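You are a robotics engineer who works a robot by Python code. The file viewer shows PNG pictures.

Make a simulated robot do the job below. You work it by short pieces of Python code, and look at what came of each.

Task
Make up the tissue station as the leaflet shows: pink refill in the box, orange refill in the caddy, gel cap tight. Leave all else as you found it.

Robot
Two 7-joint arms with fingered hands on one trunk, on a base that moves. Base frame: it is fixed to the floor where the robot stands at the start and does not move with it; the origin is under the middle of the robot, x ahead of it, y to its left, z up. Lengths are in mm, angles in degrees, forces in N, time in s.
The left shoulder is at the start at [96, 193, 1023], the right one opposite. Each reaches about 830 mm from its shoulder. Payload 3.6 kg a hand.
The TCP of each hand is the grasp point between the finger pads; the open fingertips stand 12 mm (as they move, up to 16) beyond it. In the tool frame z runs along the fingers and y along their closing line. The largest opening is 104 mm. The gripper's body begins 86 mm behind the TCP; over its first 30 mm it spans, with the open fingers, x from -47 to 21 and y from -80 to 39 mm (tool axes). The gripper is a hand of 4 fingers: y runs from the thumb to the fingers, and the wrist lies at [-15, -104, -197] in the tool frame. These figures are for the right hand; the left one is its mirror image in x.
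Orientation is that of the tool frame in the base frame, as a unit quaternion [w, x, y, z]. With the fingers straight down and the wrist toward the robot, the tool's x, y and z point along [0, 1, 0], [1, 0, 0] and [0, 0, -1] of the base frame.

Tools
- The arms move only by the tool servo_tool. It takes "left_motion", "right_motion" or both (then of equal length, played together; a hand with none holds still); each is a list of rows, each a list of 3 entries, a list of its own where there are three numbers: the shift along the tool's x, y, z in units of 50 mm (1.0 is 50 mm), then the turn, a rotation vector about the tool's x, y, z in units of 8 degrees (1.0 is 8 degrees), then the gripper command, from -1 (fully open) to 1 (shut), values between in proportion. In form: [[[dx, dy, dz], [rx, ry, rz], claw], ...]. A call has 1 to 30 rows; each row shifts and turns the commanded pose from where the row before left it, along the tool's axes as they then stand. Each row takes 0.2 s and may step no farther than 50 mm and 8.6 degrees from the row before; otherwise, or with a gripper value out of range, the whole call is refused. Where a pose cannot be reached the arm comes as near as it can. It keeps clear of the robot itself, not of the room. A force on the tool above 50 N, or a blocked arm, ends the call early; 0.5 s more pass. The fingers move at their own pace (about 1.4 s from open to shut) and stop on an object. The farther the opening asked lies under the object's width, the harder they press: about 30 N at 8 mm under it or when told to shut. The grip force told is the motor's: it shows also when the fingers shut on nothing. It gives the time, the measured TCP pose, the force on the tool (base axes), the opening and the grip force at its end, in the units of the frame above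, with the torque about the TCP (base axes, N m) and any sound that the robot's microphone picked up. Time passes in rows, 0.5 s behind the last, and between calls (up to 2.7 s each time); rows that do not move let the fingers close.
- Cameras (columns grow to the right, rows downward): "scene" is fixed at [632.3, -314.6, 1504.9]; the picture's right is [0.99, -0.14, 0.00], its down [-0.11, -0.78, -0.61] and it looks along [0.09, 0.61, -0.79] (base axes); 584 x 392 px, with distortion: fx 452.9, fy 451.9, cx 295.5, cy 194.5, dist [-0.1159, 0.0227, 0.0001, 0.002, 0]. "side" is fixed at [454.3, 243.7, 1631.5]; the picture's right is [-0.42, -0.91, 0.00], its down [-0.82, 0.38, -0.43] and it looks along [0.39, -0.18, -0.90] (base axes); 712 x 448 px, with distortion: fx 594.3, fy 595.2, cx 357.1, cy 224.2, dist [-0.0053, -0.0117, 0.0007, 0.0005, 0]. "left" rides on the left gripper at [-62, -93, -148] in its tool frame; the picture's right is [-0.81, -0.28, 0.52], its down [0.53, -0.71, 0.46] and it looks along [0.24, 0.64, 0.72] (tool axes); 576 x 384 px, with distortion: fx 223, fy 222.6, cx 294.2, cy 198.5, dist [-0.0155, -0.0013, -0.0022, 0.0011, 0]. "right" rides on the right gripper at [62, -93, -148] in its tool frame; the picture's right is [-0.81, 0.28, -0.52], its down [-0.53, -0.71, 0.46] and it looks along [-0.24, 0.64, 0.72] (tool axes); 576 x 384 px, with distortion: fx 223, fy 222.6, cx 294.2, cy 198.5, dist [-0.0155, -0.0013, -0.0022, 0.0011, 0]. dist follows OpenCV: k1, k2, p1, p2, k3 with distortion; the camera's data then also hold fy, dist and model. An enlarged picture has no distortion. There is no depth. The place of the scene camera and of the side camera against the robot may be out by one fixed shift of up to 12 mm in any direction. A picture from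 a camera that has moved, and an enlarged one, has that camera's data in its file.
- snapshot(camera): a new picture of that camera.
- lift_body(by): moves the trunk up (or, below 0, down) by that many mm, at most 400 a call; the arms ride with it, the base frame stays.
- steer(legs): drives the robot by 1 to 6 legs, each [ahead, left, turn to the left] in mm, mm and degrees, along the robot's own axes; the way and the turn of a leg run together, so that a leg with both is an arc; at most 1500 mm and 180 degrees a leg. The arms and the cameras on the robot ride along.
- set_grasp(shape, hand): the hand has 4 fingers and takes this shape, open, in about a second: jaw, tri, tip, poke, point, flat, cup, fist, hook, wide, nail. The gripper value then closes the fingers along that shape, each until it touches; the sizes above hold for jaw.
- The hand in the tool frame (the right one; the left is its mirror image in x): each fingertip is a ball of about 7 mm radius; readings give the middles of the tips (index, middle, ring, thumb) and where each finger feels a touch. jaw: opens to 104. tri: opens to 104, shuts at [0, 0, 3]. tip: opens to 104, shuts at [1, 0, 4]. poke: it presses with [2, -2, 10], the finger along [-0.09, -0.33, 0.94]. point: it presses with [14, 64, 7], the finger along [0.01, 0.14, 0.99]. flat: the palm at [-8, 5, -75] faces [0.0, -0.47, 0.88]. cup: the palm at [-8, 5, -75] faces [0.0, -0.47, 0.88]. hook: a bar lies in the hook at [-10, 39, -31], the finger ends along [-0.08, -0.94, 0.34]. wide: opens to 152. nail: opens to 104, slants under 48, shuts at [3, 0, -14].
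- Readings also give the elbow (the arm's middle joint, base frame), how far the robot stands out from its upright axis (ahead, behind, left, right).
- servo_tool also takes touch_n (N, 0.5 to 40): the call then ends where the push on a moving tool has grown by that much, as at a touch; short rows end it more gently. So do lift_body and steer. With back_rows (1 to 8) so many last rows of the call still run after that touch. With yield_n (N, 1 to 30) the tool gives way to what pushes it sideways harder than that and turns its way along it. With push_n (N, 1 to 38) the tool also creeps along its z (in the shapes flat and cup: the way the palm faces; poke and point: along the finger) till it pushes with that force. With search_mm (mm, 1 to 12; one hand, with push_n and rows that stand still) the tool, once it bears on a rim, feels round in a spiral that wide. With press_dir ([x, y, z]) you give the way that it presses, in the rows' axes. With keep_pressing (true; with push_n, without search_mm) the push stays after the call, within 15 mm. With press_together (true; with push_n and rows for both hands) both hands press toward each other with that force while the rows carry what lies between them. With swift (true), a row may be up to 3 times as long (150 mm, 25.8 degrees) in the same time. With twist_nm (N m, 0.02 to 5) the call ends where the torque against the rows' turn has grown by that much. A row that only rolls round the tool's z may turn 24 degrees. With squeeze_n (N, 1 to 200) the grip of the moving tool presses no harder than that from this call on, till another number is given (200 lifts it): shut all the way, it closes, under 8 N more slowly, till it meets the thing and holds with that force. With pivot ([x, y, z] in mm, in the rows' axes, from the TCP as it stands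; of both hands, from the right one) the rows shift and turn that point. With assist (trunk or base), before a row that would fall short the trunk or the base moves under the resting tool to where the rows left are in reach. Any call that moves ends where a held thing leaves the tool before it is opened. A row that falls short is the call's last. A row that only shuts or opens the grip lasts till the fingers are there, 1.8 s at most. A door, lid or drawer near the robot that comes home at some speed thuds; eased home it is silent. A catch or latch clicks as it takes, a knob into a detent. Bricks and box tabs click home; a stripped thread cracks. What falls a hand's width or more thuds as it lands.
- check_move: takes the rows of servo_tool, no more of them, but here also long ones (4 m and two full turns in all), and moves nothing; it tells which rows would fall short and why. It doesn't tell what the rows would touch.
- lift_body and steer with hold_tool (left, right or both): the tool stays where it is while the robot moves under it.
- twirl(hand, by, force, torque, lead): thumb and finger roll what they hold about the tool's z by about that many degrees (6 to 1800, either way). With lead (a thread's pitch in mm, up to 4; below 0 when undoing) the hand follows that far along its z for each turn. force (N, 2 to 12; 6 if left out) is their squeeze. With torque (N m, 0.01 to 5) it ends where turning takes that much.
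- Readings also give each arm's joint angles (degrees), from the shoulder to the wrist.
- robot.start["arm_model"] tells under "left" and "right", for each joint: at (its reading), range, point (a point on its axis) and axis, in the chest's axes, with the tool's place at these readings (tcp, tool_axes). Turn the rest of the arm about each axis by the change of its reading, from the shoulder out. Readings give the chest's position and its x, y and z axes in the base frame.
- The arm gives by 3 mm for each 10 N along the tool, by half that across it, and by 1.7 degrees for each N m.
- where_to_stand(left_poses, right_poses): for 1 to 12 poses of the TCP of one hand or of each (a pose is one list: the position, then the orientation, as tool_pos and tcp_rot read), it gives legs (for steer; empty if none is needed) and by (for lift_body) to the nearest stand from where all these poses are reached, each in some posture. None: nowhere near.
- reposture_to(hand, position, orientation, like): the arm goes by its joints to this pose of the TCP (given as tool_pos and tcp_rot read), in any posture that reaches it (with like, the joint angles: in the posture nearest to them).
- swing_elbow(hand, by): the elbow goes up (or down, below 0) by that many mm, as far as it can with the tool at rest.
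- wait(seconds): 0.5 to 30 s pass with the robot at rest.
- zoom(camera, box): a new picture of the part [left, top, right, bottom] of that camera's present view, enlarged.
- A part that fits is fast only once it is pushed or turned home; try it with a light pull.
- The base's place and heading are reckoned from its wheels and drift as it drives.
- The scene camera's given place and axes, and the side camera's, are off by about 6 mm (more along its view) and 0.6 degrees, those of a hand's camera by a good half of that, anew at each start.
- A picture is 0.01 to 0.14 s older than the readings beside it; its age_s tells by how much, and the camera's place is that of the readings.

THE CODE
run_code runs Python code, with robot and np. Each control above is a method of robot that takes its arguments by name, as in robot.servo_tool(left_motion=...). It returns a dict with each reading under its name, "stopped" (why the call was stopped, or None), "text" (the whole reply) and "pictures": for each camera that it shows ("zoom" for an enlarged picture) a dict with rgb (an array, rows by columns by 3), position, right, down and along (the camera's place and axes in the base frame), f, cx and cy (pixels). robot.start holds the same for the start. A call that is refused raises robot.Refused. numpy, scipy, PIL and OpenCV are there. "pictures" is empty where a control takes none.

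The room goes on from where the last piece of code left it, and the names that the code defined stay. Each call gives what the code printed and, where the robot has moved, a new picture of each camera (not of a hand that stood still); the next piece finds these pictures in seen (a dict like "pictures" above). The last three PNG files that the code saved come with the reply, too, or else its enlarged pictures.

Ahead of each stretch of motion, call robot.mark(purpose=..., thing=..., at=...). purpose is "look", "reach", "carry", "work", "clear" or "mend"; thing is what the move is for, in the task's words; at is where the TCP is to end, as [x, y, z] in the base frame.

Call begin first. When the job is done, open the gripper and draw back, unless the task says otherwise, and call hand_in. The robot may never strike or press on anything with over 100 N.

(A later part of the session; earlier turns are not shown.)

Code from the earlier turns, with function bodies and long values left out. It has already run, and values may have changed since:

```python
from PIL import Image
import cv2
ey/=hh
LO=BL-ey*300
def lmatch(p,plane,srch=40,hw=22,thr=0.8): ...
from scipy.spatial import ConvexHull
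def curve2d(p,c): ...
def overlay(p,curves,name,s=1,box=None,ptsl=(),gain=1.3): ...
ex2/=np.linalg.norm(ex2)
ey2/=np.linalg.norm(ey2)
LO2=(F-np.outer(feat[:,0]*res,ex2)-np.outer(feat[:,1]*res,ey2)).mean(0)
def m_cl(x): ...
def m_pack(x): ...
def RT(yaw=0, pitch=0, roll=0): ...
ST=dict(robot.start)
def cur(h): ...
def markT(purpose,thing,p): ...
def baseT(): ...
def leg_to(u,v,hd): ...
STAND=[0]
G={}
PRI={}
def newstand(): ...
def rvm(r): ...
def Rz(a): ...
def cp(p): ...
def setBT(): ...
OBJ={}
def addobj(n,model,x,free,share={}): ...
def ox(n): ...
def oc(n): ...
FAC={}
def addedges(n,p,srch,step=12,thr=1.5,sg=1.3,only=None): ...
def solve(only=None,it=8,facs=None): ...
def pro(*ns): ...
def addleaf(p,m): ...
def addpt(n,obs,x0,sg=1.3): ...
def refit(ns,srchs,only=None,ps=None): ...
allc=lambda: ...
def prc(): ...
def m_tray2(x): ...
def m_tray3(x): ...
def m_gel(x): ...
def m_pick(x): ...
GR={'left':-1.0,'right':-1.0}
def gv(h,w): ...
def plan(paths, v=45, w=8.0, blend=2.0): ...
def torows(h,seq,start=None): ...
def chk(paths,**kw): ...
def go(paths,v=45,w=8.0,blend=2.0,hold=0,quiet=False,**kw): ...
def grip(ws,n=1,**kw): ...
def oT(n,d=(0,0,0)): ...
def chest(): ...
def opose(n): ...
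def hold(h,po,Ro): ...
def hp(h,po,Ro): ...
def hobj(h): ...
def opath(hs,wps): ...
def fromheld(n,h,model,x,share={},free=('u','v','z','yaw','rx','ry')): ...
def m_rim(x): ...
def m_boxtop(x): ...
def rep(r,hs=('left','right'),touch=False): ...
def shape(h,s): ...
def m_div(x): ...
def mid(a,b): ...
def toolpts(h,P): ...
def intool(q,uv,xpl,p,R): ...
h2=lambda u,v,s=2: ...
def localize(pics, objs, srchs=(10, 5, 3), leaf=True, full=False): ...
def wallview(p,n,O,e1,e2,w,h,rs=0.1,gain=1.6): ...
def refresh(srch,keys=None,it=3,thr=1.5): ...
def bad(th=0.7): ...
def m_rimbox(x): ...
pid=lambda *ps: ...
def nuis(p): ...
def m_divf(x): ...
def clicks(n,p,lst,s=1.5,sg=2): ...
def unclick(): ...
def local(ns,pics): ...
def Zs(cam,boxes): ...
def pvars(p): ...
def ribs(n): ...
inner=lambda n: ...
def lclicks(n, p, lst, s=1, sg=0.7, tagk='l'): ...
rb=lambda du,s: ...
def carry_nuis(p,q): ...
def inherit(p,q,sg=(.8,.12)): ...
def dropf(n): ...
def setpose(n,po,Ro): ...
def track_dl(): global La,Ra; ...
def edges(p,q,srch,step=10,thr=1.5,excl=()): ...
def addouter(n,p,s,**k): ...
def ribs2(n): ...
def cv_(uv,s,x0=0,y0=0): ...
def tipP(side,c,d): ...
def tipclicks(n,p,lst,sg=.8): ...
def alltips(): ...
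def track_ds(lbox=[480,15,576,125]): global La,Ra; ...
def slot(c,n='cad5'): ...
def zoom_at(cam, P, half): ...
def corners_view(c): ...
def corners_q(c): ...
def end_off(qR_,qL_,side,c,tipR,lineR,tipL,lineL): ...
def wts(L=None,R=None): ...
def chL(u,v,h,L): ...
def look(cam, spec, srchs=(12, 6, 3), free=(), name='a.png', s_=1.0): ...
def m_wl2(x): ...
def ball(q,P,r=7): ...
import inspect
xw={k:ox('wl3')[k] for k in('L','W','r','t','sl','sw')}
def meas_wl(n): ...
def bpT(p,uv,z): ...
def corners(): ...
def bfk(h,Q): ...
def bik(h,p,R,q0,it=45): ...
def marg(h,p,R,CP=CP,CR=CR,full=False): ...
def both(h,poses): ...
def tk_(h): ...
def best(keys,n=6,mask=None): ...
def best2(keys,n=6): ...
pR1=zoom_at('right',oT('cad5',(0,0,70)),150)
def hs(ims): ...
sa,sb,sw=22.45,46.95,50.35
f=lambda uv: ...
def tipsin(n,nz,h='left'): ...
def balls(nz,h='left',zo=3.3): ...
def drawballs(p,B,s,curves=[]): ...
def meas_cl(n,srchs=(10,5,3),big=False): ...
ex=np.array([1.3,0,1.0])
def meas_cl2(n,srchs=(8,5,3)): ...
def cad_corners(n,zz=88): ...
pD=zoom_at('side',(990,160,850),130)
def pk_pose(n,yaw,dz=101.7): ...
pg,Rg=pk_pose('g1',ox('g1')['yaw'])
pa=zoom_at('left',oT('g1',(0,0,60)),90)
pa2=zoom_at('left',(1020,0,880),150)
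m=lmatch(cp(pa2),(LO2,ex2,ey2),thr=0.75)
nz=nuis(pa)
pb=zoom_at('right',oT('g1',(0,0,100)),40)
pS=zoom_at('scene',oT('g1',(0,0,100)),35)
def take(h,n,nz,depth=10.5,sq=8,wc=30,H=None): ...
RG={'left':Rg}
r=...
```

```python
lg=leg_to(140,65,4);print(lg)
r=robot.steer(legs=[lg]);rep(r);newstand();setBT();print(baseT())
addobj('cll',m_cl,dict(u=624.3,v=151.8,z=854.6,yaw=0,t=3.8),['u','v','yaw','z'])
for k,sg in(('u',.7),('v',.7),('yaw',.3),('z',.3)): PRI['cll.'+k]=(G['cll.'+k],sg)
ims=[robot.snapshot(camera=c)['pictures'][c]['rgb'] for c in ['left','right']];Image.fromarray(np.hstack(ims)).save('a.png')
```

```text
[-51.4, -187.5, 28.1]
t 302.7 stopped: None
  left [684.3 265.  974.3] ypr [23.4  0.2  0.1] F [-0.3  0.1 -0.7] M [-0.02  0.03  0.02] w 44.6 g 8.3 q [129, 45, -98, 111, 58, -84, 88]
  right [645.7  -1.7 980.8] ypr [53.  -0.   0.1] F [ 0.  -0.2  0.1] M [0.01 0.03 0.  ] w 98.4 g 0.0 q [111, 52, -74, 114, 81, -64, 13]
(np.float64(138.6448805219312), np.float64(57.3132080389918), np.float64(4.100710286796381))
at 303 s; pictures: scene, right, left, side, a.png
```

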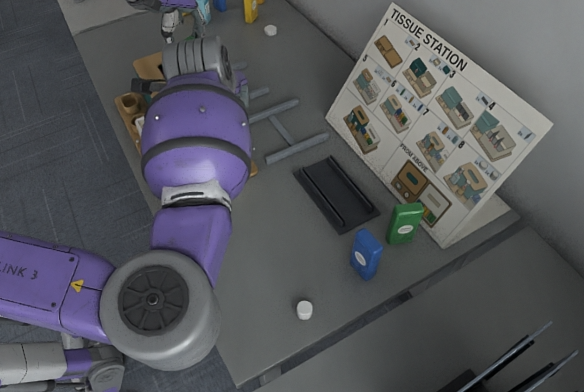

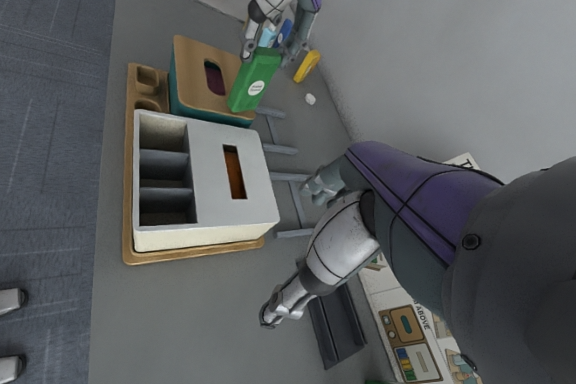

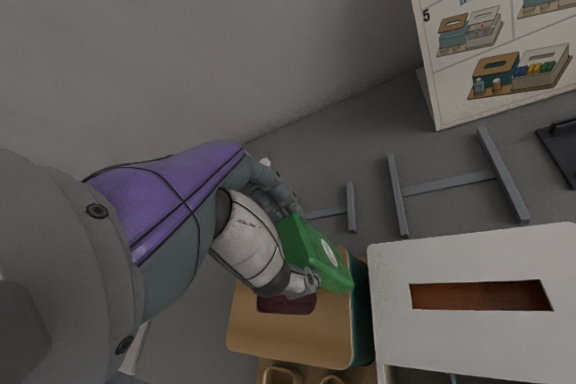

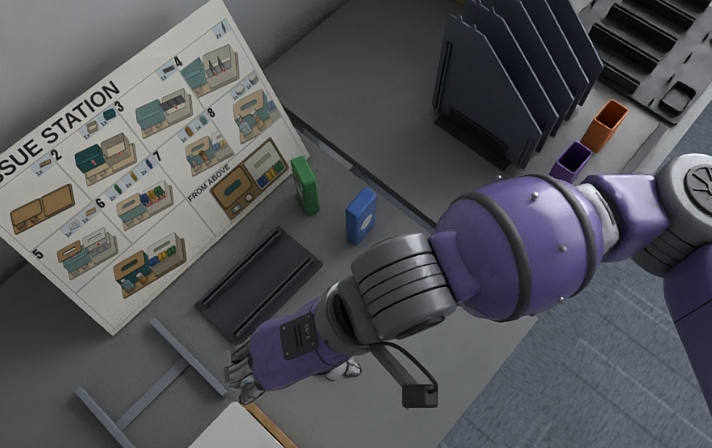

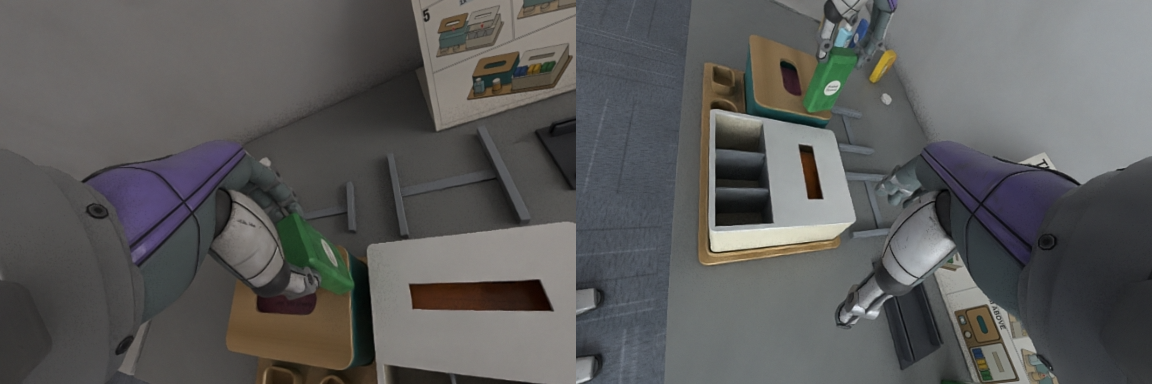

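```python
addobj('wll',m_wl2,dict(xw,u=653.5,v=352.5,z=858.7,yaw=0,rx=0,ry=0),['u','v','yaw','z'])
for k,sg in(('u',1),('v',1),('yaw',.5),('z',.5)): PRI['wll.'+k]=(G['wll.'+k],sg)
pR1=zoom_at('right',(630,230,850),130);pR2=zoom_at('right',(980,-200,820),110);pR2['pid']=pR1['pid']
pL1=zoom_at('left',(650,230,850),200);pL2=zoom_at('left',(1000,50,850),110);pL2['pid']=pL1['pid']
pS=zoom_at('side',(710,80,850),100)
localize([pR1,pR2,pL1,pL2],[['cll','wll'],[],['cll','wll'],[]],srchs=(20,12,6,3))
addedges('cll',pS,4)
solve(lambda v:v.startswith(f'st{STAND[0]}.') or local(['cll','wll'],[pR1,pL1])(v),it=4);setBT()
print(baseT(),nuis(pR1).round(1),nuis(pL1).round(1));pro('cll','wll')
xp={k:ox('g1')[k] for k in 'LWHc'}
def m_pack2(x): return m_pack(x)
fromheld('g1h','left',m_pack,xp);G['g1h.u']+=nuis(pL1)[0];G['g1h.v']+=nuis(pL1)[1]
pa=zoom_at('left',oT('g1h',(0,0,55)),70);pa['pid']=pL1['pid'];pb=zoom_at('right',oT('g1h',(0,0,55)),60);pb['pid']=pR1['pid']
for s in(16,9,5,3):
    for p in(pa,pb): addedges('g1h',p,s)
    solve(local(['g1h'],[]),it=4)
pro('g1h');print(tipsin('g1h',nuis(pL1)))
al=oc('cll')+oc('wll')+oc('g1h')
Image.fromarray(np.vstack([hs([overlay(cp(p),al,None,1.3) for p in ps_]) for ps_ in[(pR1,pL1),(pa,pb)]])).save('a.png')
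c=chL(*baseT(),130)
for n,y in[('b1',94.7),('b1',-85.3),('g2',-22)]:
    m,Q,P=marg('right',oT(n,(0,0,102)),RT(y),c[0][None],c[1][None],True);print(n,y,m.round(),Q.round())
```

```text
leaf 15
leaf 11
stand [-47.7   16.27  -0.93] [('leaf', 'r', 30, 0.07), ('leaf', 'l', 22, 0.05), ('cll', 'r', 25, 0.68), ('wll', 'r', 30, 0.5), ('cll', 'l', 4, 1.0), ('wll', 'l', 31, 0.55)]
(np.float64(100.07714380367798), np.float64(88.25750429145853), np.float64(3.2446627219251267)) [-1.3  1.8  2.6] [ 0.6 -1.2 -1.8]
cll {'u': '625.1±0.2', 'v': '151.4±0.2', 'yaw': '-0.1±0.2', 'z': '854.5±0.3'} [('ri', 25, 0.68), ('le', 4, 1.0), ('si', 38, 0.84)]
wll {'u': '653.8±0.6', 'v': '352.0±0.5', 'yaw': '-0.3±0.3', 'z': '858.8±0.4'} [('ri', 30, 0.57), ('le', 31, 0.58)]
g1h {'u': '649.2±0.1', 'v': '291.2±0.1', 'z': '874.3±0.2', 'yaw': '23.1±0.2', 'rx': '1.8±0.1', 'ry': '0.2±0.2'} [('le', 72, 0.57), ('ri', 72, 0.44)]
[array([ 27.1, -10.8,  91.5]), array([27.2,  7.4, 90.9]), array([ -5.1,  27.1, 159.5]), array([-33.7,  -2.3,  92.6])]
b1 94.7 [-99.] [[ 140.  -22.  -73.    3.   83. -104. -171.]]
b1 -85.3 [24.] [[109.  27. -85.  39.  48. -91. 103.]]
g2 -22 [-18.] [[110.  24. -87.  22.  68. -48.  32.]]
at 303 s; pictures: a.png
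```

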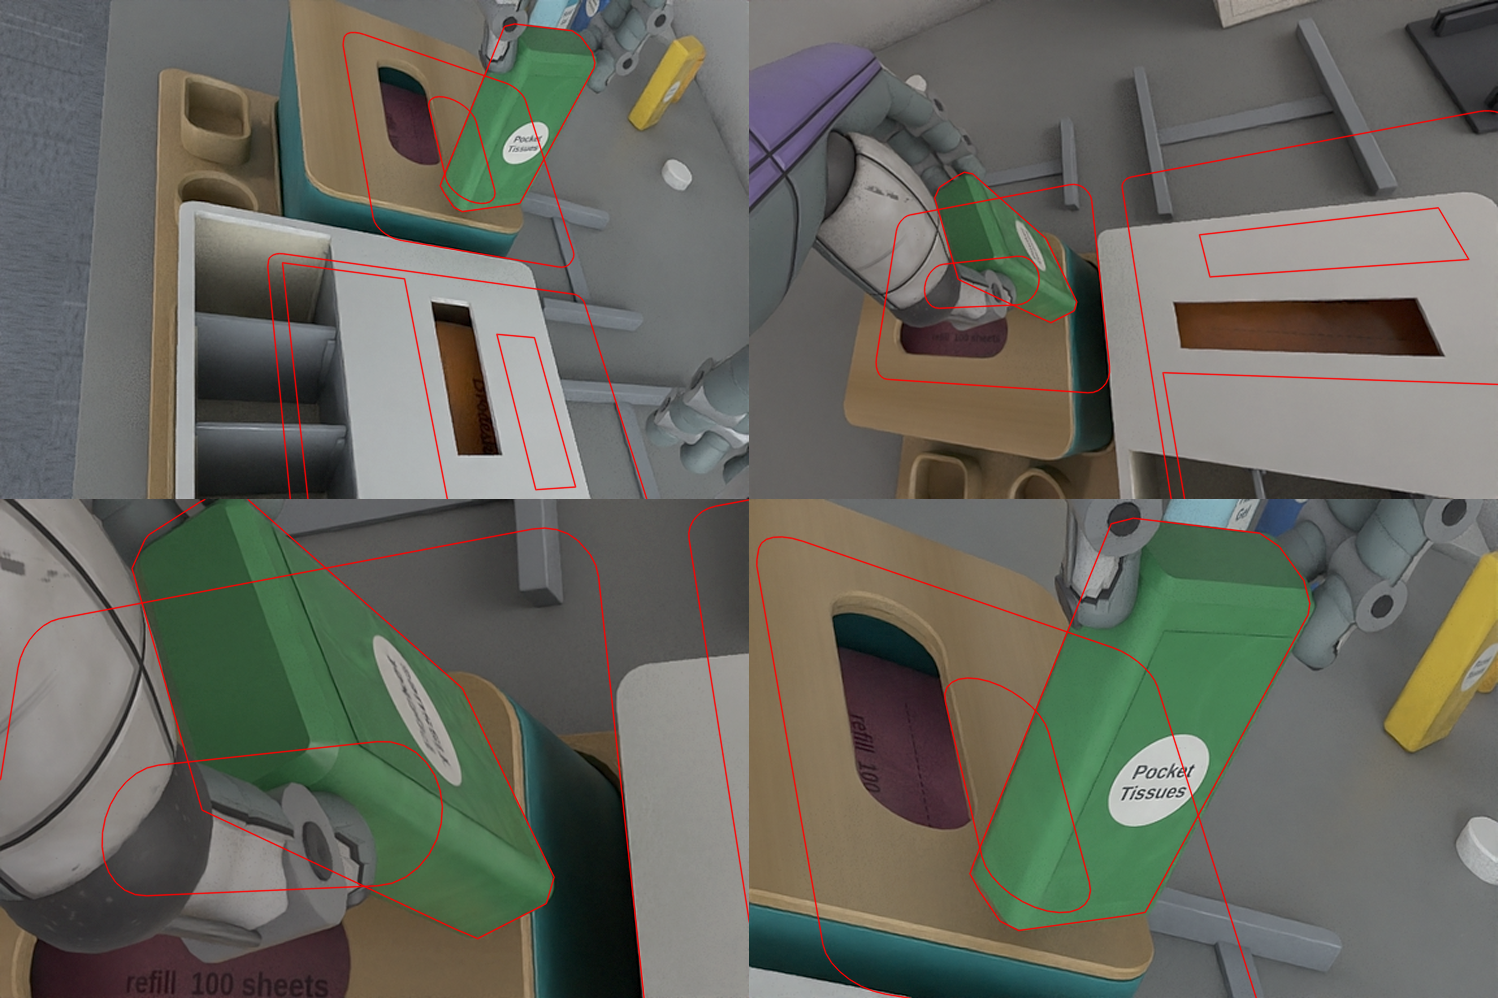

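```python
for k in [k for k,F in FAC.items() if any(F.get('p') is p for p in (pR1,pR2,pL1,pL2,pa,pb))]: FAC.pop(k)
for v in list(G):
    if v.startswith(f'st{STAND[0]}.') or local(['cll','wll'],[pR1,pL1])(v): G[v]=PRI[v][0]
clicks('cll',pR1,[((sb,-sw,0),(502,454)),((sa,-sw,0),(457,454)),((sa,sw,0),(431,298)),((sb,sw,0),(468,300)),((-25.8,83.5,0),(331,234)),((-86.3,83.5,0),(192,211))],s=1.3)
clicks('cll',pL1,[((sb,-sw,0),(1415-749,299)),((sa,-sw,0),(1444-749,355)),((sa,sw,0),(1179-749,347)),((sb,sw,0),(1172-749,302)),((-25.8,83.5,0),(1129-749,451))],s=1.3)
stv=lambda pics,ns=[]:(lambda v:v.startswith(f'st{STAND[0]}.') or local(ns,pics)(v))
solve(lambda v:v.startswith(f'st{STAND[0]}.'),it=6)
for s in(5,3):
    for p in(pR1,pL1): addedges('cll',p,s);addedges('wll',p,s)
    solve(stv([pR1,pL1],['wll']),it=4)
for p in(pR2,pL2):
    m=lmatch(cp(p),(LO2,ex2,ey2),thr=0.75);print(len(m))
    if len(m)>=10: addleaf(p,m)
solve(stv([pR1,pL1],['wll','cll']),it=4);setBT()
print(baseT(),nuis(pR1).round(1),nuis(pL1).round(1));pro('cll','wll')
print([(k[0],len(F['r']),round(float((abs(F['r'])<1).mean()),2)) for k,F in FAC.items() if any(F.get('p') is p for p in (pR2,pL2))])
fromheld('g1h','left',m_pack,xp)
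for s in(16,9,5,3):
    for p in(pa,pb): addedges('g1h',p,s)
    solve(local(['g1h'],[]),it=4)
pro('g1h');print(tipsin('g1h',nuis(pL1)))
al=oc('cll')+oc('wll')+oc('g1h')
Image.fromarray(np.vstack([hs([overlay(cp(p),al,None,1.3) for p in ps_]) for ps_ in[(pR1,pL1),(pa,pb)]])).save('a.png')
c=chL(*baseT(),130)
for n,y in[('b1',-85.3),('g2',-22)]:
    m,Q,P=marg('right',oT(n,(0,0,102)),RT(y),c[0][None],c[1][None],True);print(n,y,m.round(),Q.round())
```

```text
15
11
(np.float64(141.08836995668128), np.float64(54.856300102219116), np.float64(4.7977525878696134)) [-0.8  1.   1.9] [ 0.9 -1.  -2. ]
cll {'u': '625.0±0.2', 'v': '151.4±0.1', 'yaw': '0.1±0.1', 'z': '854.7±0.3'} [('si', 38, 0.82), ('ri', 12, 0.92), ('le', 10, 0.8), ('ri', 126, 0.93), ('le', 101, 0.89)]
wll {'u': '654.0±0.4', 'v': '352.5±0.4', 'yaw': '0.2±0.2', 'z': '858.5±0.4'} [('ri', 60, 0.85), ('le', 62, 0.76)]
[('leaf', 30, 0.0), ('leaf', 22, 0.0)]
g1h {'u': '683.3±0.1', 'v': '270.3±0.1', 'z': '871.8±0.2', 'yaw': '24.2±0.2', 'rx': '0.3±0.1', 'ry': '2.8±0.2'} [('le', 73, 0.67), ('ri', 72, 0.54)]
[array([ 25.3, -11.3,  94.7]), array([25.2,  6.9, 94.6]), array([-10.3,  24.5, 162.2]), array([-35.6,  -3.4,  93.2])]
b1 -85.3 [19.] [[115.  38. -99.  65.  59. -96. 120.]]
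g2 -22 [37.] [[104.  37. -75.  52.  50. -60.  49.]]
at 303 s; pictures: a.png
```

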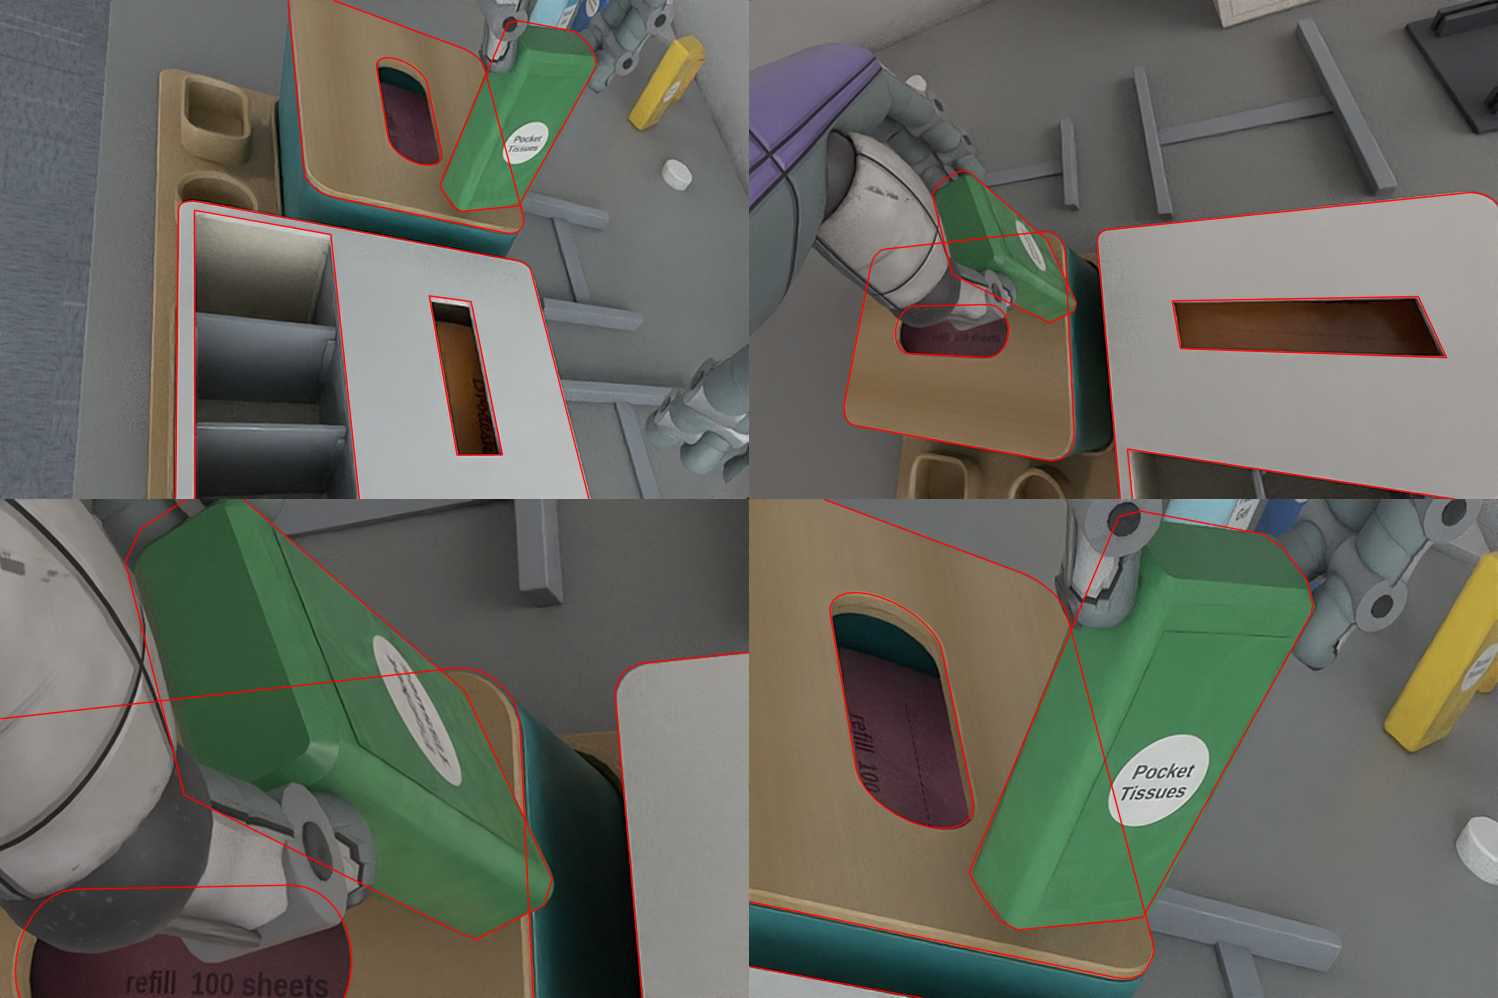

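```python
for k in [k for k,F in FAC.items() if any(F.get('p') is p for p in (pR2,pL2))]: FAC.pop(k)
for s in(4,3):
    for p in(pR1,pL1): addedges('cll',p,s);addedges('wll',p,s)
    solve(stv([pR1,pL1],['wll']),it=4)
setBT();print(baseT(),nuis(pR1).round(1),nuis(pL1).round(1))
for s in(5,3):
    for p in(pa,pb): addedges('g1h',p,s)
    solve(local(['g1h'],[]),it=4)
pro('g1h');print(tipsin('g1h',nuis(pL1)))
LF=[('loop',np.array([LO2,LO2+420*ex2,LO2+420*ex2+297*ey2,LO2+297*ey2]))]
pD=zoom_at('side',(1000,-80,880),260)
Image.fromarray(hs([overlay(cp(p),LF+oc('g2')+oc('b1'),None,1.1) for p in(pR2,pL2,pD)])).save('a.png')
```

```text
(np.float64(141.206163914746), np.float64(54.01280577076702), np.float64(4.848200788066726)) [-0.2  0.6  1. ] [ 0.2 -0.6 -2. ]
g1h {'u': '683.4±0.1', 'v': '270.3±0.1', 'z': '871.8±0.2', 'yaw': '23.9±0.2', 'rx': '0.3±0.1', 'ry': '2.6±0.2'} [('le', 71, 0.7), ('ri', 71, 0.62)]
[array([ 24.8, -10.8,  94.7]), array([24.7,  7.4, 94.6]), array([-10.7,  24.7, 162.3]), array([-36.1,  -3.3,  93.4])]
at 303 s; pictures: none, as the robot has not moved
```

```python
Image.fromarray(hs([overlay(cp(p),LF+oc('g2')+oc('b1'),None,1.1) for p in(pR2,pL2,pD)])).save('c.png');print(pD['rgb'].shape)
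```

```text
(449, 712, 3)
at 303 s; pictures: none, as the robot has not moved
```

```python
import os
print(os.getcwd(),[(f,os.path.getsize(f)) for f in os.listdir('.') if f.endswith('.png')][:20]);print(Image.open('c.png').size)
Image.fromarray(hs([overlay(cp(p),LF+oc('g2')+oc('b1'),None,1.0) for p in(pR2,pL2,pD)])).save('b.png')
```

```text
/workdir/runs/start0 [('a.png', 1272639), ('side_big.png', 9778807), ('c.png', 1272639), ('b.png', 949848)]
(2051, 494)
at 303 s; pictures: b.png
```

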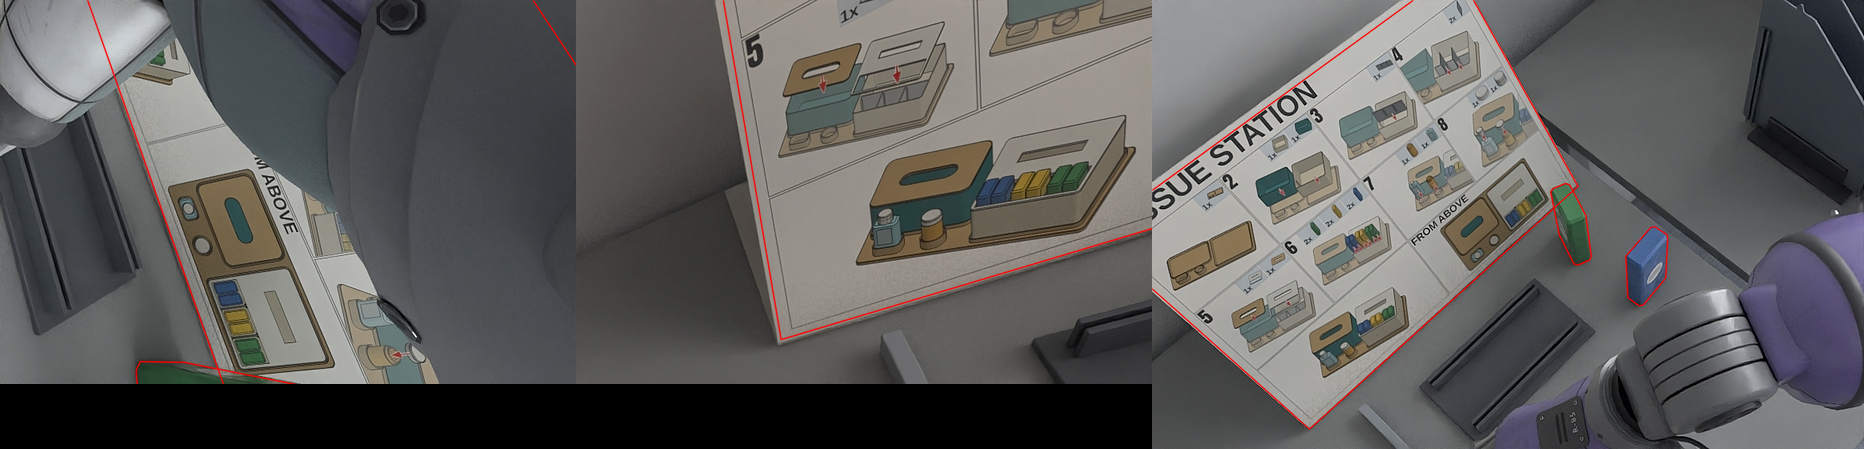

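```python
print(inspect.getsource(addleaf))
import dis
def gl(fn,seen=None):
    out=set()
    def walk(co):
        for i in dis.get_instructions(co):
            if i.opname=='LOAD_GLOBAL': out.add(i.argval)
        for k in co.co_consts:
            if hasattr(k,'co_code'): walk(k)
    walk(fn.__code__);return out
import types
allg=set()
for k,v in list(globals().items()):
    if isinstance(v,types.FunctionType): allg|=gl(v)
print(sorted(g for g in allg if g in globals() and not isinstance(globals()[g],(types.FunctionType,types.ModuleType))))
print([ (k,gl(F['f'])) for k,F in FAC.items() if k[0]=='leaf'][:2])
```

```text
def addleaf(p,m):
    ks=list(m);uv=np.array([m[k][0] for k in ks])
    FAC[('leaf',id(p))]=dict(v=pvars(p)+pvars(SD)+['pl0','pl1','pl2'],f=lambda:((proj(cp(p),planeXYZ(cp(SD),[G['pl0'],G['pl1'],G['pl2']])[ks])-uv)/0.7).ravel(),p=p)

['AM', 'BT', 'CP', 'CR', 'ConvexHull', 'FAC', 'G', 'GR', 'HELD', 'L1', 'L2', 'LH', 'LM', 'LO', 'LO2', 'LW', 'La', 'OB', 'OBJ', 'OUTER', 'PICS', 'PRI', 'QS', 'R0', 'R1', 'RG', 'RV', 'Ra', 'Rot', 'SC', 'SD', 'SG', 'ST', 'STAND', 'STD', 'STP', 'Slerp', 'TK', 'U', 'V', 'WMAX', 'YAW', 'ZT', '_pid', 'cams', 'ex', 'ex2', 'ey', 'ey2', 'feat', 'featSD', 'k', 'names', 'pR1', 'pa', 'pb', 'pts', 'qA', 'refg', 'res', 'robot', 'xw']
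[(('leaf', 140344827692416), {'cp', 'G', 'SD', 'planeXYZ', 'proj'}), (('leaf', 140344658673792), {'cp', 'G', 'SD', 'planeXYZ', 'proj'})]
at 303 s; pictures: none, as the robot has not moved
```

```python
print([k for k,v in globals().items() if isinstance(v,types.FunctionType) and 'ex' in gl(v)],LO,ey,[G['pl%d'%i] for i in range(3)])
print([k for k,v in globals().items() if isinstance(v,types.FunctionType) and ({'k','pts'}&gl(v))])
```

```text
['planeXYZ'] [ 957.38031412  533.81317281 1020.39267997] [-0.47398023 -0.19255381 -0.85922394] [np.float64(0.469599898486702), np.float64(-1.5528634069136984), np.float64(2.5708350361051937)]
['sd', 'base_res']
at 303 s; pictures: none, as the robot has not moved
```

```python
LK=[k for k in FAC if k[0]=='leaf'];print(len(LK))
e0=np.array([-ey[1],ey[0],0]);e0/=np.linalg.norm(e0);e0*=np.sign(e0@ex2)
def trial(a):
    global ex
    ex=rvm(ey*a)@e0;return [np.sqrt(np.mean(FAC[k]['f']()**2)) for k in LK]
As=np.linspace(-.03,.03,121);E=np.array([trial(a) for a in As]);i=np.argmin(np.median(E,1));print(As[i],np.round(trial(As[i]),1),ex)
for k,e in zip(LK,trial(As[i])):
    if e>3: FAC.pop(k)
for p in(pR2,pL2):
    m=lmatch(cp(p),(LO2,ex2,ey2),thr=0.75)
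    if len(m)>=10: addleaf(p,m)
solve(stv([pR1,pL1],['wll']),it=4);setBT();print(baseT(),nuis(pR1).round(1),nuis(pL1).round(1))
print([(k[0],len(F['r']),round(float((abs(F['r'])<1).mean()),2)) for k,F in FAC.items() if any(F.get('p') is p for p in (pR2,pL2,pR1,pL1))])
solve(local(['g1h'],[]),it=4);pro('g1h');print(tipsin('g1h',nuis(pL1)))
```

```text
19
-0.011999999999999997 [ 0.2  0.3  0.2  0.2  0.2  0.3  0.2  0.2  0.2  0.2  0.3  0.1  0.2  0.2
  0.2 12.4  8.   7.2  4.9] [ 0.38590114 -0.92251972 -0.00613905]
(np.float64(139.26640023266128), np.float64(55.196709693384484), np.float64(4.696871652806916)) [0.4 0.9 0.6] [-0.5 -0.9 -1.9]
[('cll', 12, 0.92), ('cll', 10, 0.9), ('cll', 126, 0.93), ('wll', 60, 0.82), ('cll', 102, 0.85), ('wll', 65, 0.75), ('leaf', 30, 0.97), ('leaf', 22, 0.95)]
g1h {'u': '683.6±0.1', 'v': '270.2±0.1', 'z': '872.0±0.2', 'yaw': '23.5±0.2', 'rx': '0.1±0.1', 'ry': '2.3±0.2'} [('le', 71, 0.69), ('ri', 71, 0.72)]
[array([ 23.2, -10.4,  94.2]), array([22.9,  7.8, 94.2]), array([-12.1,  24.8, 162.1]), array([-37.8,  -3.2,  93.4])]
at 303 s; pictures: none, as the robot has not moved
```

```python
def pocket(dv,z): return oT('cll',(-56.0,dv,0))*[1,1,0]+[0,0,z]
po,Ro=opose('g1h');hold('left',po,Rz(23.5)@rvm(np.radians([0.1,1.5,0])))
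wp=[((620,160,874),Rz(8),None,35),(pocket(-44,864),Rz(0),None,25)]
rc=chk(opath(['left'],wp))
def meas_pk(n,h,srchs=(10,6,3),obs=None,hf=(75,55),show=True,extra=()):
    fromheld(n,h,m_pack,xp);c=oT(n,(0,0,40));obs=obs or ('right' if h=='left' else 'left')
    pa=zoom_at(h,c,hf[0]);pa2=zoom_at(h,oT('cll',(0,-10,0)),230);pa2['pid']=pa['pid']
    pb=zoom_at(obs,c,hf[1]);pb2=zoom_at(obs,oT('cll',(-20,0,0)),hf[1]*2);pb2['pid']=pb['pid']
    for s in srchs:
        for p in(pa,pb): addedges(n,p,s)
        for p in(pa2,pb2): addedges('cll',p,min(s,8))
        solve(local([n],[pa,pb]),it=4)
    pro(n);print(nuis(pa).round(1),nuis(pb).round(1),'bottom in lid frame',(opose('cll')[1].T@(oT(n)-oT('cll'))).round(1))
    al=oc(n)+oc('cll')+sum([oc(e) for e in extra],[])
    Image.fromarray(np.vstack([hs([overlay(cp(p),al,None,1.3)[:490,:748] for p in ps_]) for ps_ in[(pa,pb),(pa2,pb2)]])).save('a.png');return pa,pb
if 'every row is in reach' in rc['text']:
    r=go(opath(['left'],wp),blend=2,hold=1,quiet=True);rep(r,['left'],touch=True)
    pa,pb=meas_pk('g1i','left')
```

```text
9 rows; every row is in reach
left fingertips at the last pose, as now bent (base frame): [[510.0, 316.0, 963.0], [504.0, 333.0, 963.0], [465.0, 335.0, 1031.0], [451.0, 300.0, 963.0]]
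t 304.9 stopped: None
  left [567.3 106.8 968.1] ypr [ 0.4  1.9 -0.1] F [ 0.4 -0.7 -0.1] M [ 0.02 -0.02  0.01] w 44.3 g 8.2 q [129, 30, -96, 133, 56, -90, 100]
  > left_touch: [[-6.6, 24.3, 4.3], [7.1, 25.3, 3.8], -, [0.5, -25.9, 2.5]]
g1i {'u': '568.5±0.1', 'v': '108.4±0.3', 'z': '862.2±0.5', 'yaw': '1.4±0.2', 'rx': '-0.1±0.2', 'ry': '1.6±0.2'} [('le', 74, 0.7), ('ri', 41, 0.9)]
[-0.3 -1.8  0.6] [ 0.9 -1.9 -0.3] bottom in lid frame [-56.5 -42.9   7.5]
at 305 s; pictures: scene, left, side, a.png
```

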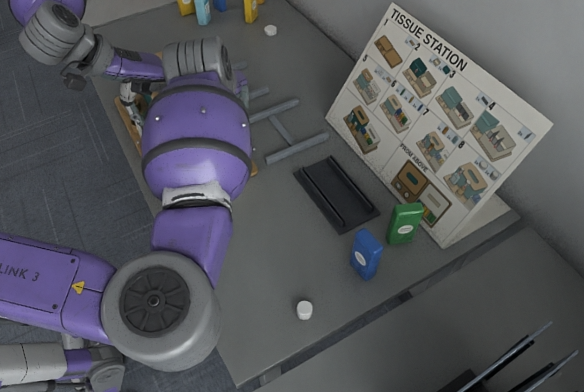

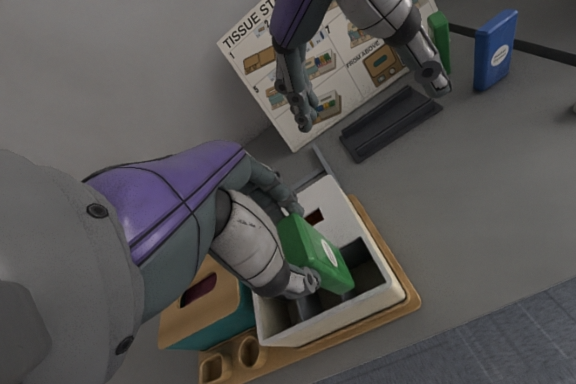

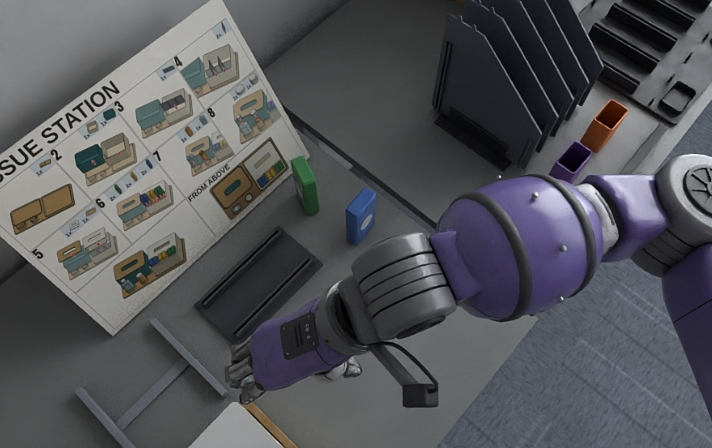

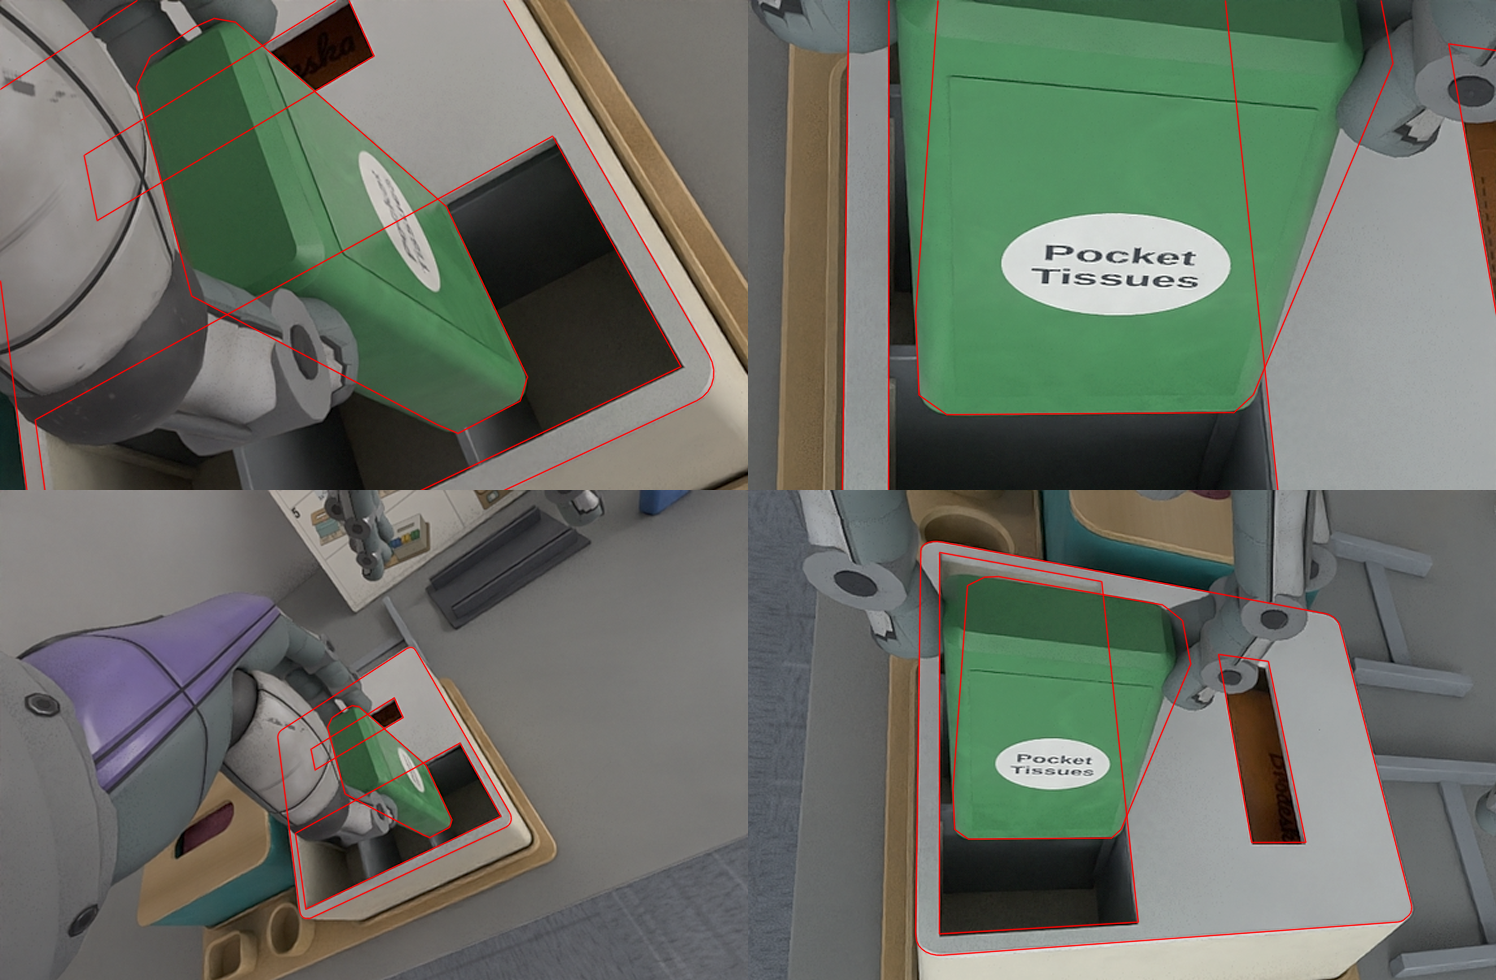

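```python
def tie(n,h,p,sg=(.35,.7)):
    T=np.array(ST[h+'_fingertips']);c=(T[0]+T[1])/4+T[3]/2+[0,0,3.3];P,R=cur(h);c=P+R@c
    def f_():
        po,Ro=opose(n);return (Ro.T@(c+nuis(p)-po))[:2]/sg
    FAC[(n+'_tie',id(p))]=dict(v=pvars(p)+list(OBJ[n]['var'].values()),f=f_,p=p,fs=100)
def meas_pk(n,h,srchs=(10,6,3),obs=None,hf=(75,75),extra=(),pics=None):
    fromheld(n,h,m_pack,xp);c=oT(n,(0,0,40));obs=obs or ('right' if h=='left' else 'left')
    pa=zoom_at(h,c,hf[0]);pa2=zoom_at(h,oT('cll',(0,-10,0)),230);pa2['pid']=pa['pid']
    pb=zoom_at(obs,c+[0,0,15],hf[1]);pb2=zoom_at(obs,oT('cll',(-20,0,0)),hf[1]*1.7);pb2['pid']=pb['pid']
    tie(n,h,pa);solve(local([n],[]),it=3)
    for s in srchs:
        for p in(pa,pb): addedges(n,p,s)
        for p in(pa2,pb2): addedges('cll',p,min(s,8))
        solve(local([n],[pa,pb]),it=4)
    pro(n);print(nuis(pa).round(1),nuis(pb).round(1),'bottom in lid frame',(opose('cll')[1].T@(oT(n)-oT('cll'))).round(1),tipsin(n,nuis(pa),h)[3])
    al=oc(n)+oc('cll')+sum([oc(e) for e in extra],[])
    Image.fromarray(np.vstack([hs([overlay(cp(p),al,None,1.3)[:490,:748] for p in ps_]) for ps_ in[(pa,pb),(pa2,pb2)]])).save('a.png');return pa,pb
hold('left',opose('g1i')[0],Rz(1)@rvm(np.radians([0,-1.5,0])))
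pa,pb=meas_pk('g1j','left',srchs=(6,4,3))
```

```text
g1j {'u': '568.9±0.1', 'v': '107.8±0.2', 'z': '860.4±0.3', 'yaw': '3.2±0.3', 'rx': '0.9±0.1', 'ry': '-1.5±0.1'} [('le', 39, 0.54), ('ri', 56, 0.8)]
[ 0.2 -1.3  0.5] [ 0.9 -1.9 -0.2] bottom in lid frame [-56.2 -43.6   5.7] [-30.6   0.5 101.5]
at 305 s; pictures: a.png
```

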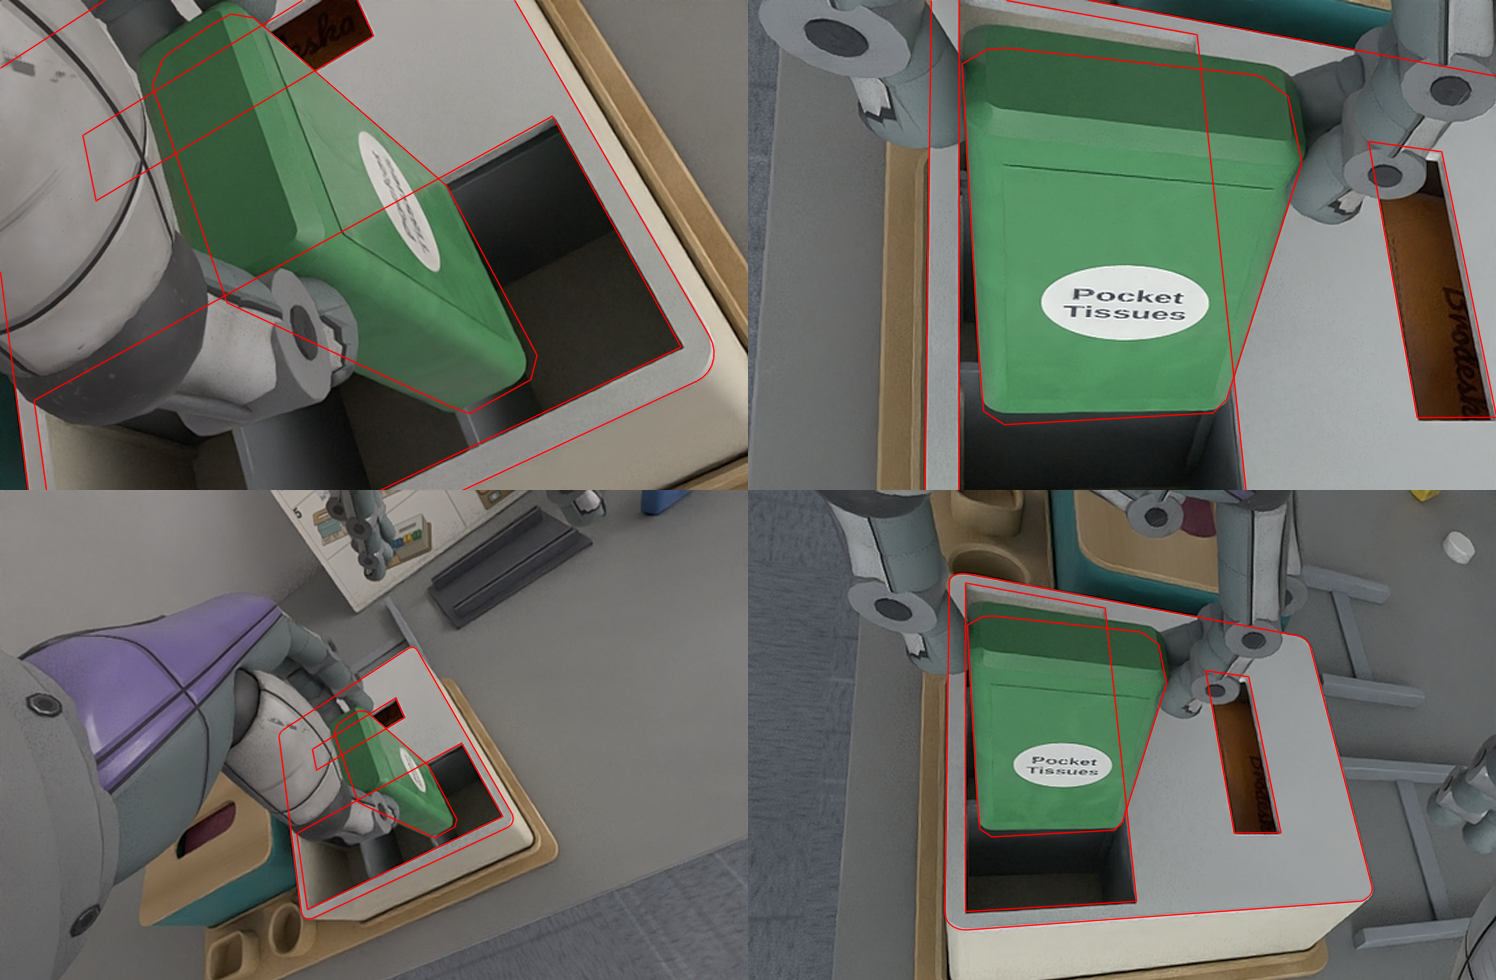

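```python
HUE={'g':(55,85),'b':(100,122),'y':(18,32),'c':(84,104),'o':(12,26)}
def cmask(p,col,smin=70):
    hsv=cv2.cvtColor(cv2.GaussianBlur(p['rgb'],(0,0),0.8),cv2.COLOR_RGB2HSV);lo,hi=HUE[col]
    return ((hsv[...,0]>=lo)&(hsv[...,0]<=hi)&(hsv[...,1]>=smin)&(hsv[...,2]>=25)).astype(np.uint8)
def sdist(X,C):
    # signed distance of points to a convex outline (outside +)
    C=np.asarray(C)[:,:2];hl=ConvexHull(C);return (X@hl.equations[:,:2].T+hl.equations[:,2]).max(1)
def addmask(n,p,col,extra=(),smin=70,grow=25,sg=1.3):
    q=cp(p);M=cv2.morphologyEx(cmask(p,col,smin),cv2.MORPH_OPEN,np.ones((5,5),np.uint8));Hh,Ww=M.shape
    C=curve2d(q,oc(n)[0]);cs,_=cv2.findContours(M,cv2.RETR_EXTERNAL,cv2.CHAIN_APPROX_NONE)
    cs=[c[:,0].astype(float) for c in cs if len(c)>60]
    if not cs: return
    X=np.vstack(cs)[::8];k=(X[:,0]>3)&(X[:,0]<Ww-4)&(X[:,1]>3)&(X[:,1]<Hh-4)&(abs(sdist(X,C))<grow)
    for e in extra: k&=sdist(X,curve2d(q,oc(e)[0]))>8
    X=X[k]
    if len(X)<5: return
    def f_():
        d=(sdist(X,curve2d(cp(p),oc(n)[0]))+0.5)/sg
        return np.where(d>0,3*np.sqrt(np.log1p(d*d/9)),-np.sqrt(np.log1p(d*d)))
    FAC[(n,id(p))]=dict(v=pvars(p)+list(OBJ[n]['var'].values()),f=f_,p=p,fs=100,X=X)
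def meas_pk(n,h,col,obs=None,hf=(75,75),extra=(),same=(),smin=80):
    fromheld(n,h,m_pack,xp);c=oT(n,(0,0,40));obs=obs or ('right' if h=='left' else 'left')
    pa=zoom_at(h,c,hf[0]);pa2=zoom_at(h,oT('cll',(0,-10,0)),230);pa2['pid']=pa['pid']
    pb=zoom_at(obs,c+[0,0,15],hf[1]);pb2=zoom_at(obs,oT('cll',(-20,0,0)),hf[1]*1.7);pb2['pid']=pb['pid']
    for s in (8,5,3):
        for p in(pa2,pb2): addedges('cll',p,s)
        solve(local([],[pa,pb]),it=3)
    tie(n,h,pa,(.7,1))
    for g in (45,20,8):
        for p in(pa,pb): addmask(n,p,col,same,smin,g)
        solve(local([n],[] if g>10 else [pa,pb]),it=8)
    pro(n);print(nuis(pa).round(1),nuis(pb).round(1),'bottom in lid frame',(opose('cll')[1].T@(oT(n)-oT('cll'))).round(1),'thumb',tipsin(n,nuis(pa),h)[3])
    al=oc(n)+oc('cll')+sum([oc(e) for e in extra],[])
    Image.fromarray(np.vstack([hs([overlay(cp(p),al,None,1.3,ptsl=[FAC[(n,id(p))]['X']] if (n,id(p)) in FAC else [])[:490,:748] for p in ps_]) for ps_ in[(pa,pb),(pa2,pb2)]])).save('a.png');return pa,pb
pa,pb=meas_pk('g1k','left','g')
```

```text
g1k {'u': '568.5±0.1', 'v': '107.3±0.1', 'z': '864.5±0.2', 'yaw': '0.6±0.2', 'rx': '0.6±0.1', 'ry': '-1.3±0.1'} [('le', 60, 0.72), ('ri', 120, 0.74)]
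[ 0.1 -1.1  0.2] [ 1.  -1.6 -0.1] bottom in lid frame [-56.6 -44.    9.8] thumb [-30.7  -0.9  97. ]
at 305 s; pictures: a.png
```

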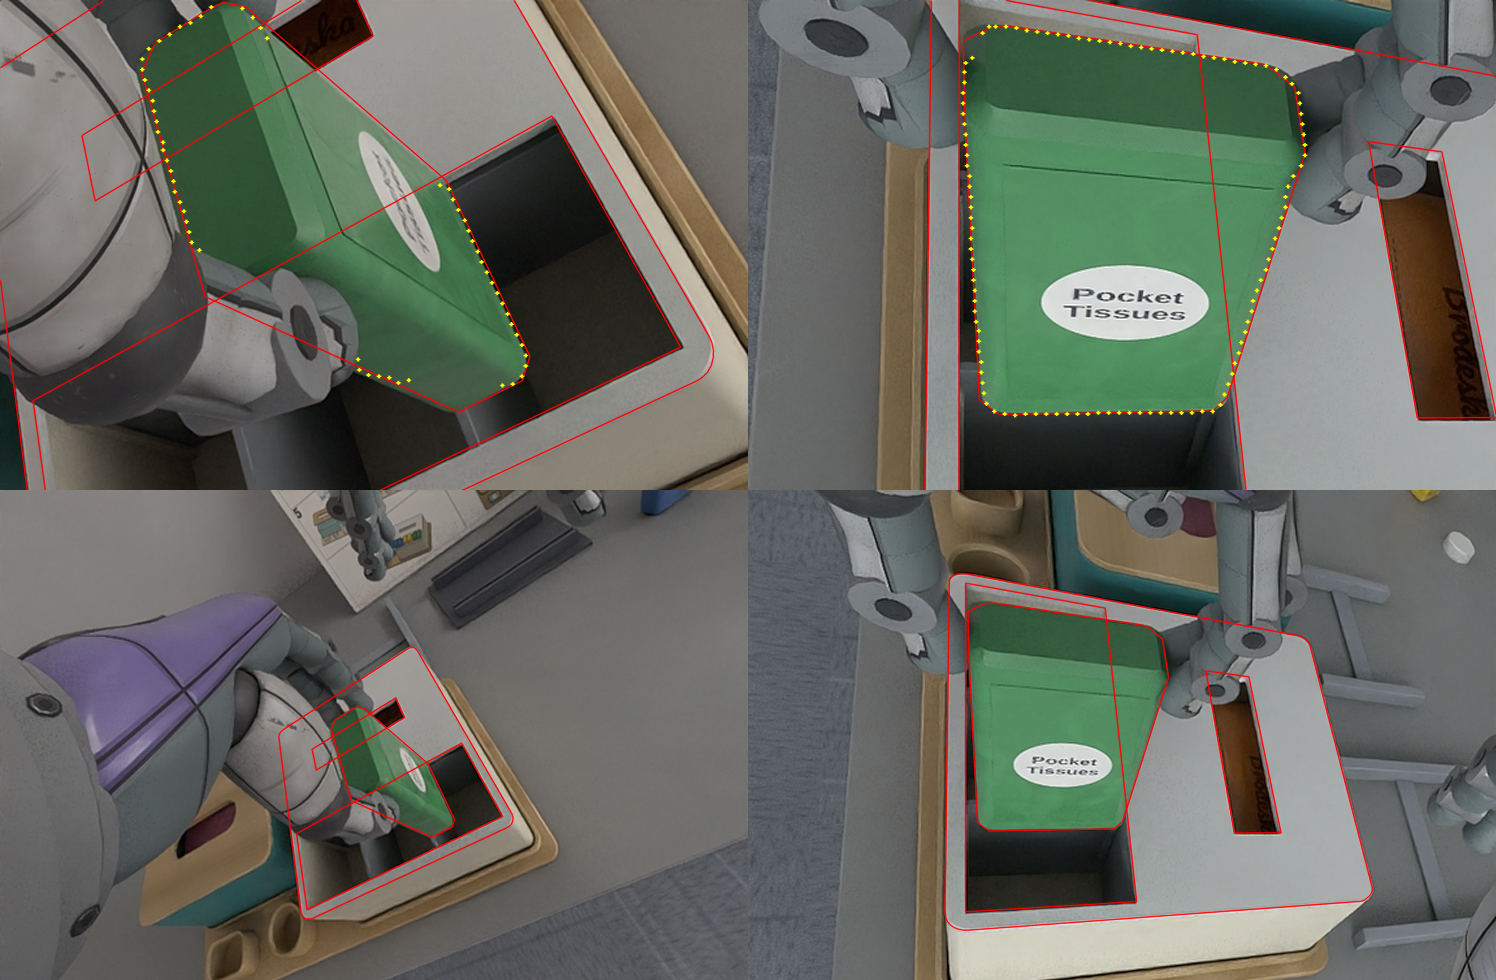

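```python
def insert(h,n,dv,zf=770.7):
    hold(h,*opose(n));Rl=opose('cll')[1]
    r=go(opath([h],[(pocket(dv,855),Rl,None,5),(pocket(dv,zf+4),Rl,None,5),(pocket(dv,zf-2.5),Rl,None,2.5)]),blend=0.5,quiet=True,touch_n=3)
    if not r.get('stopped'): rep(r,[h])
    print('foot',(hobj(h)[0]-oT('cll')*[1,1,0]).round(1));return r
r=insert('left','g1k',-44.2)
```

```text
t 309.7 stopped: None
  left [570.7 107.2 871. ] ypr [-0.   0.6 -0.5] F [ 0.4 -0.1  1.6] M [0.02 0.01 0.04] w 44.5 g 7.5 q [117, 29, -106, 129, 40, -84, 103]
foot [-55.3 -44.4 767.4]
at 310 s; pictures: scene, left, side
```

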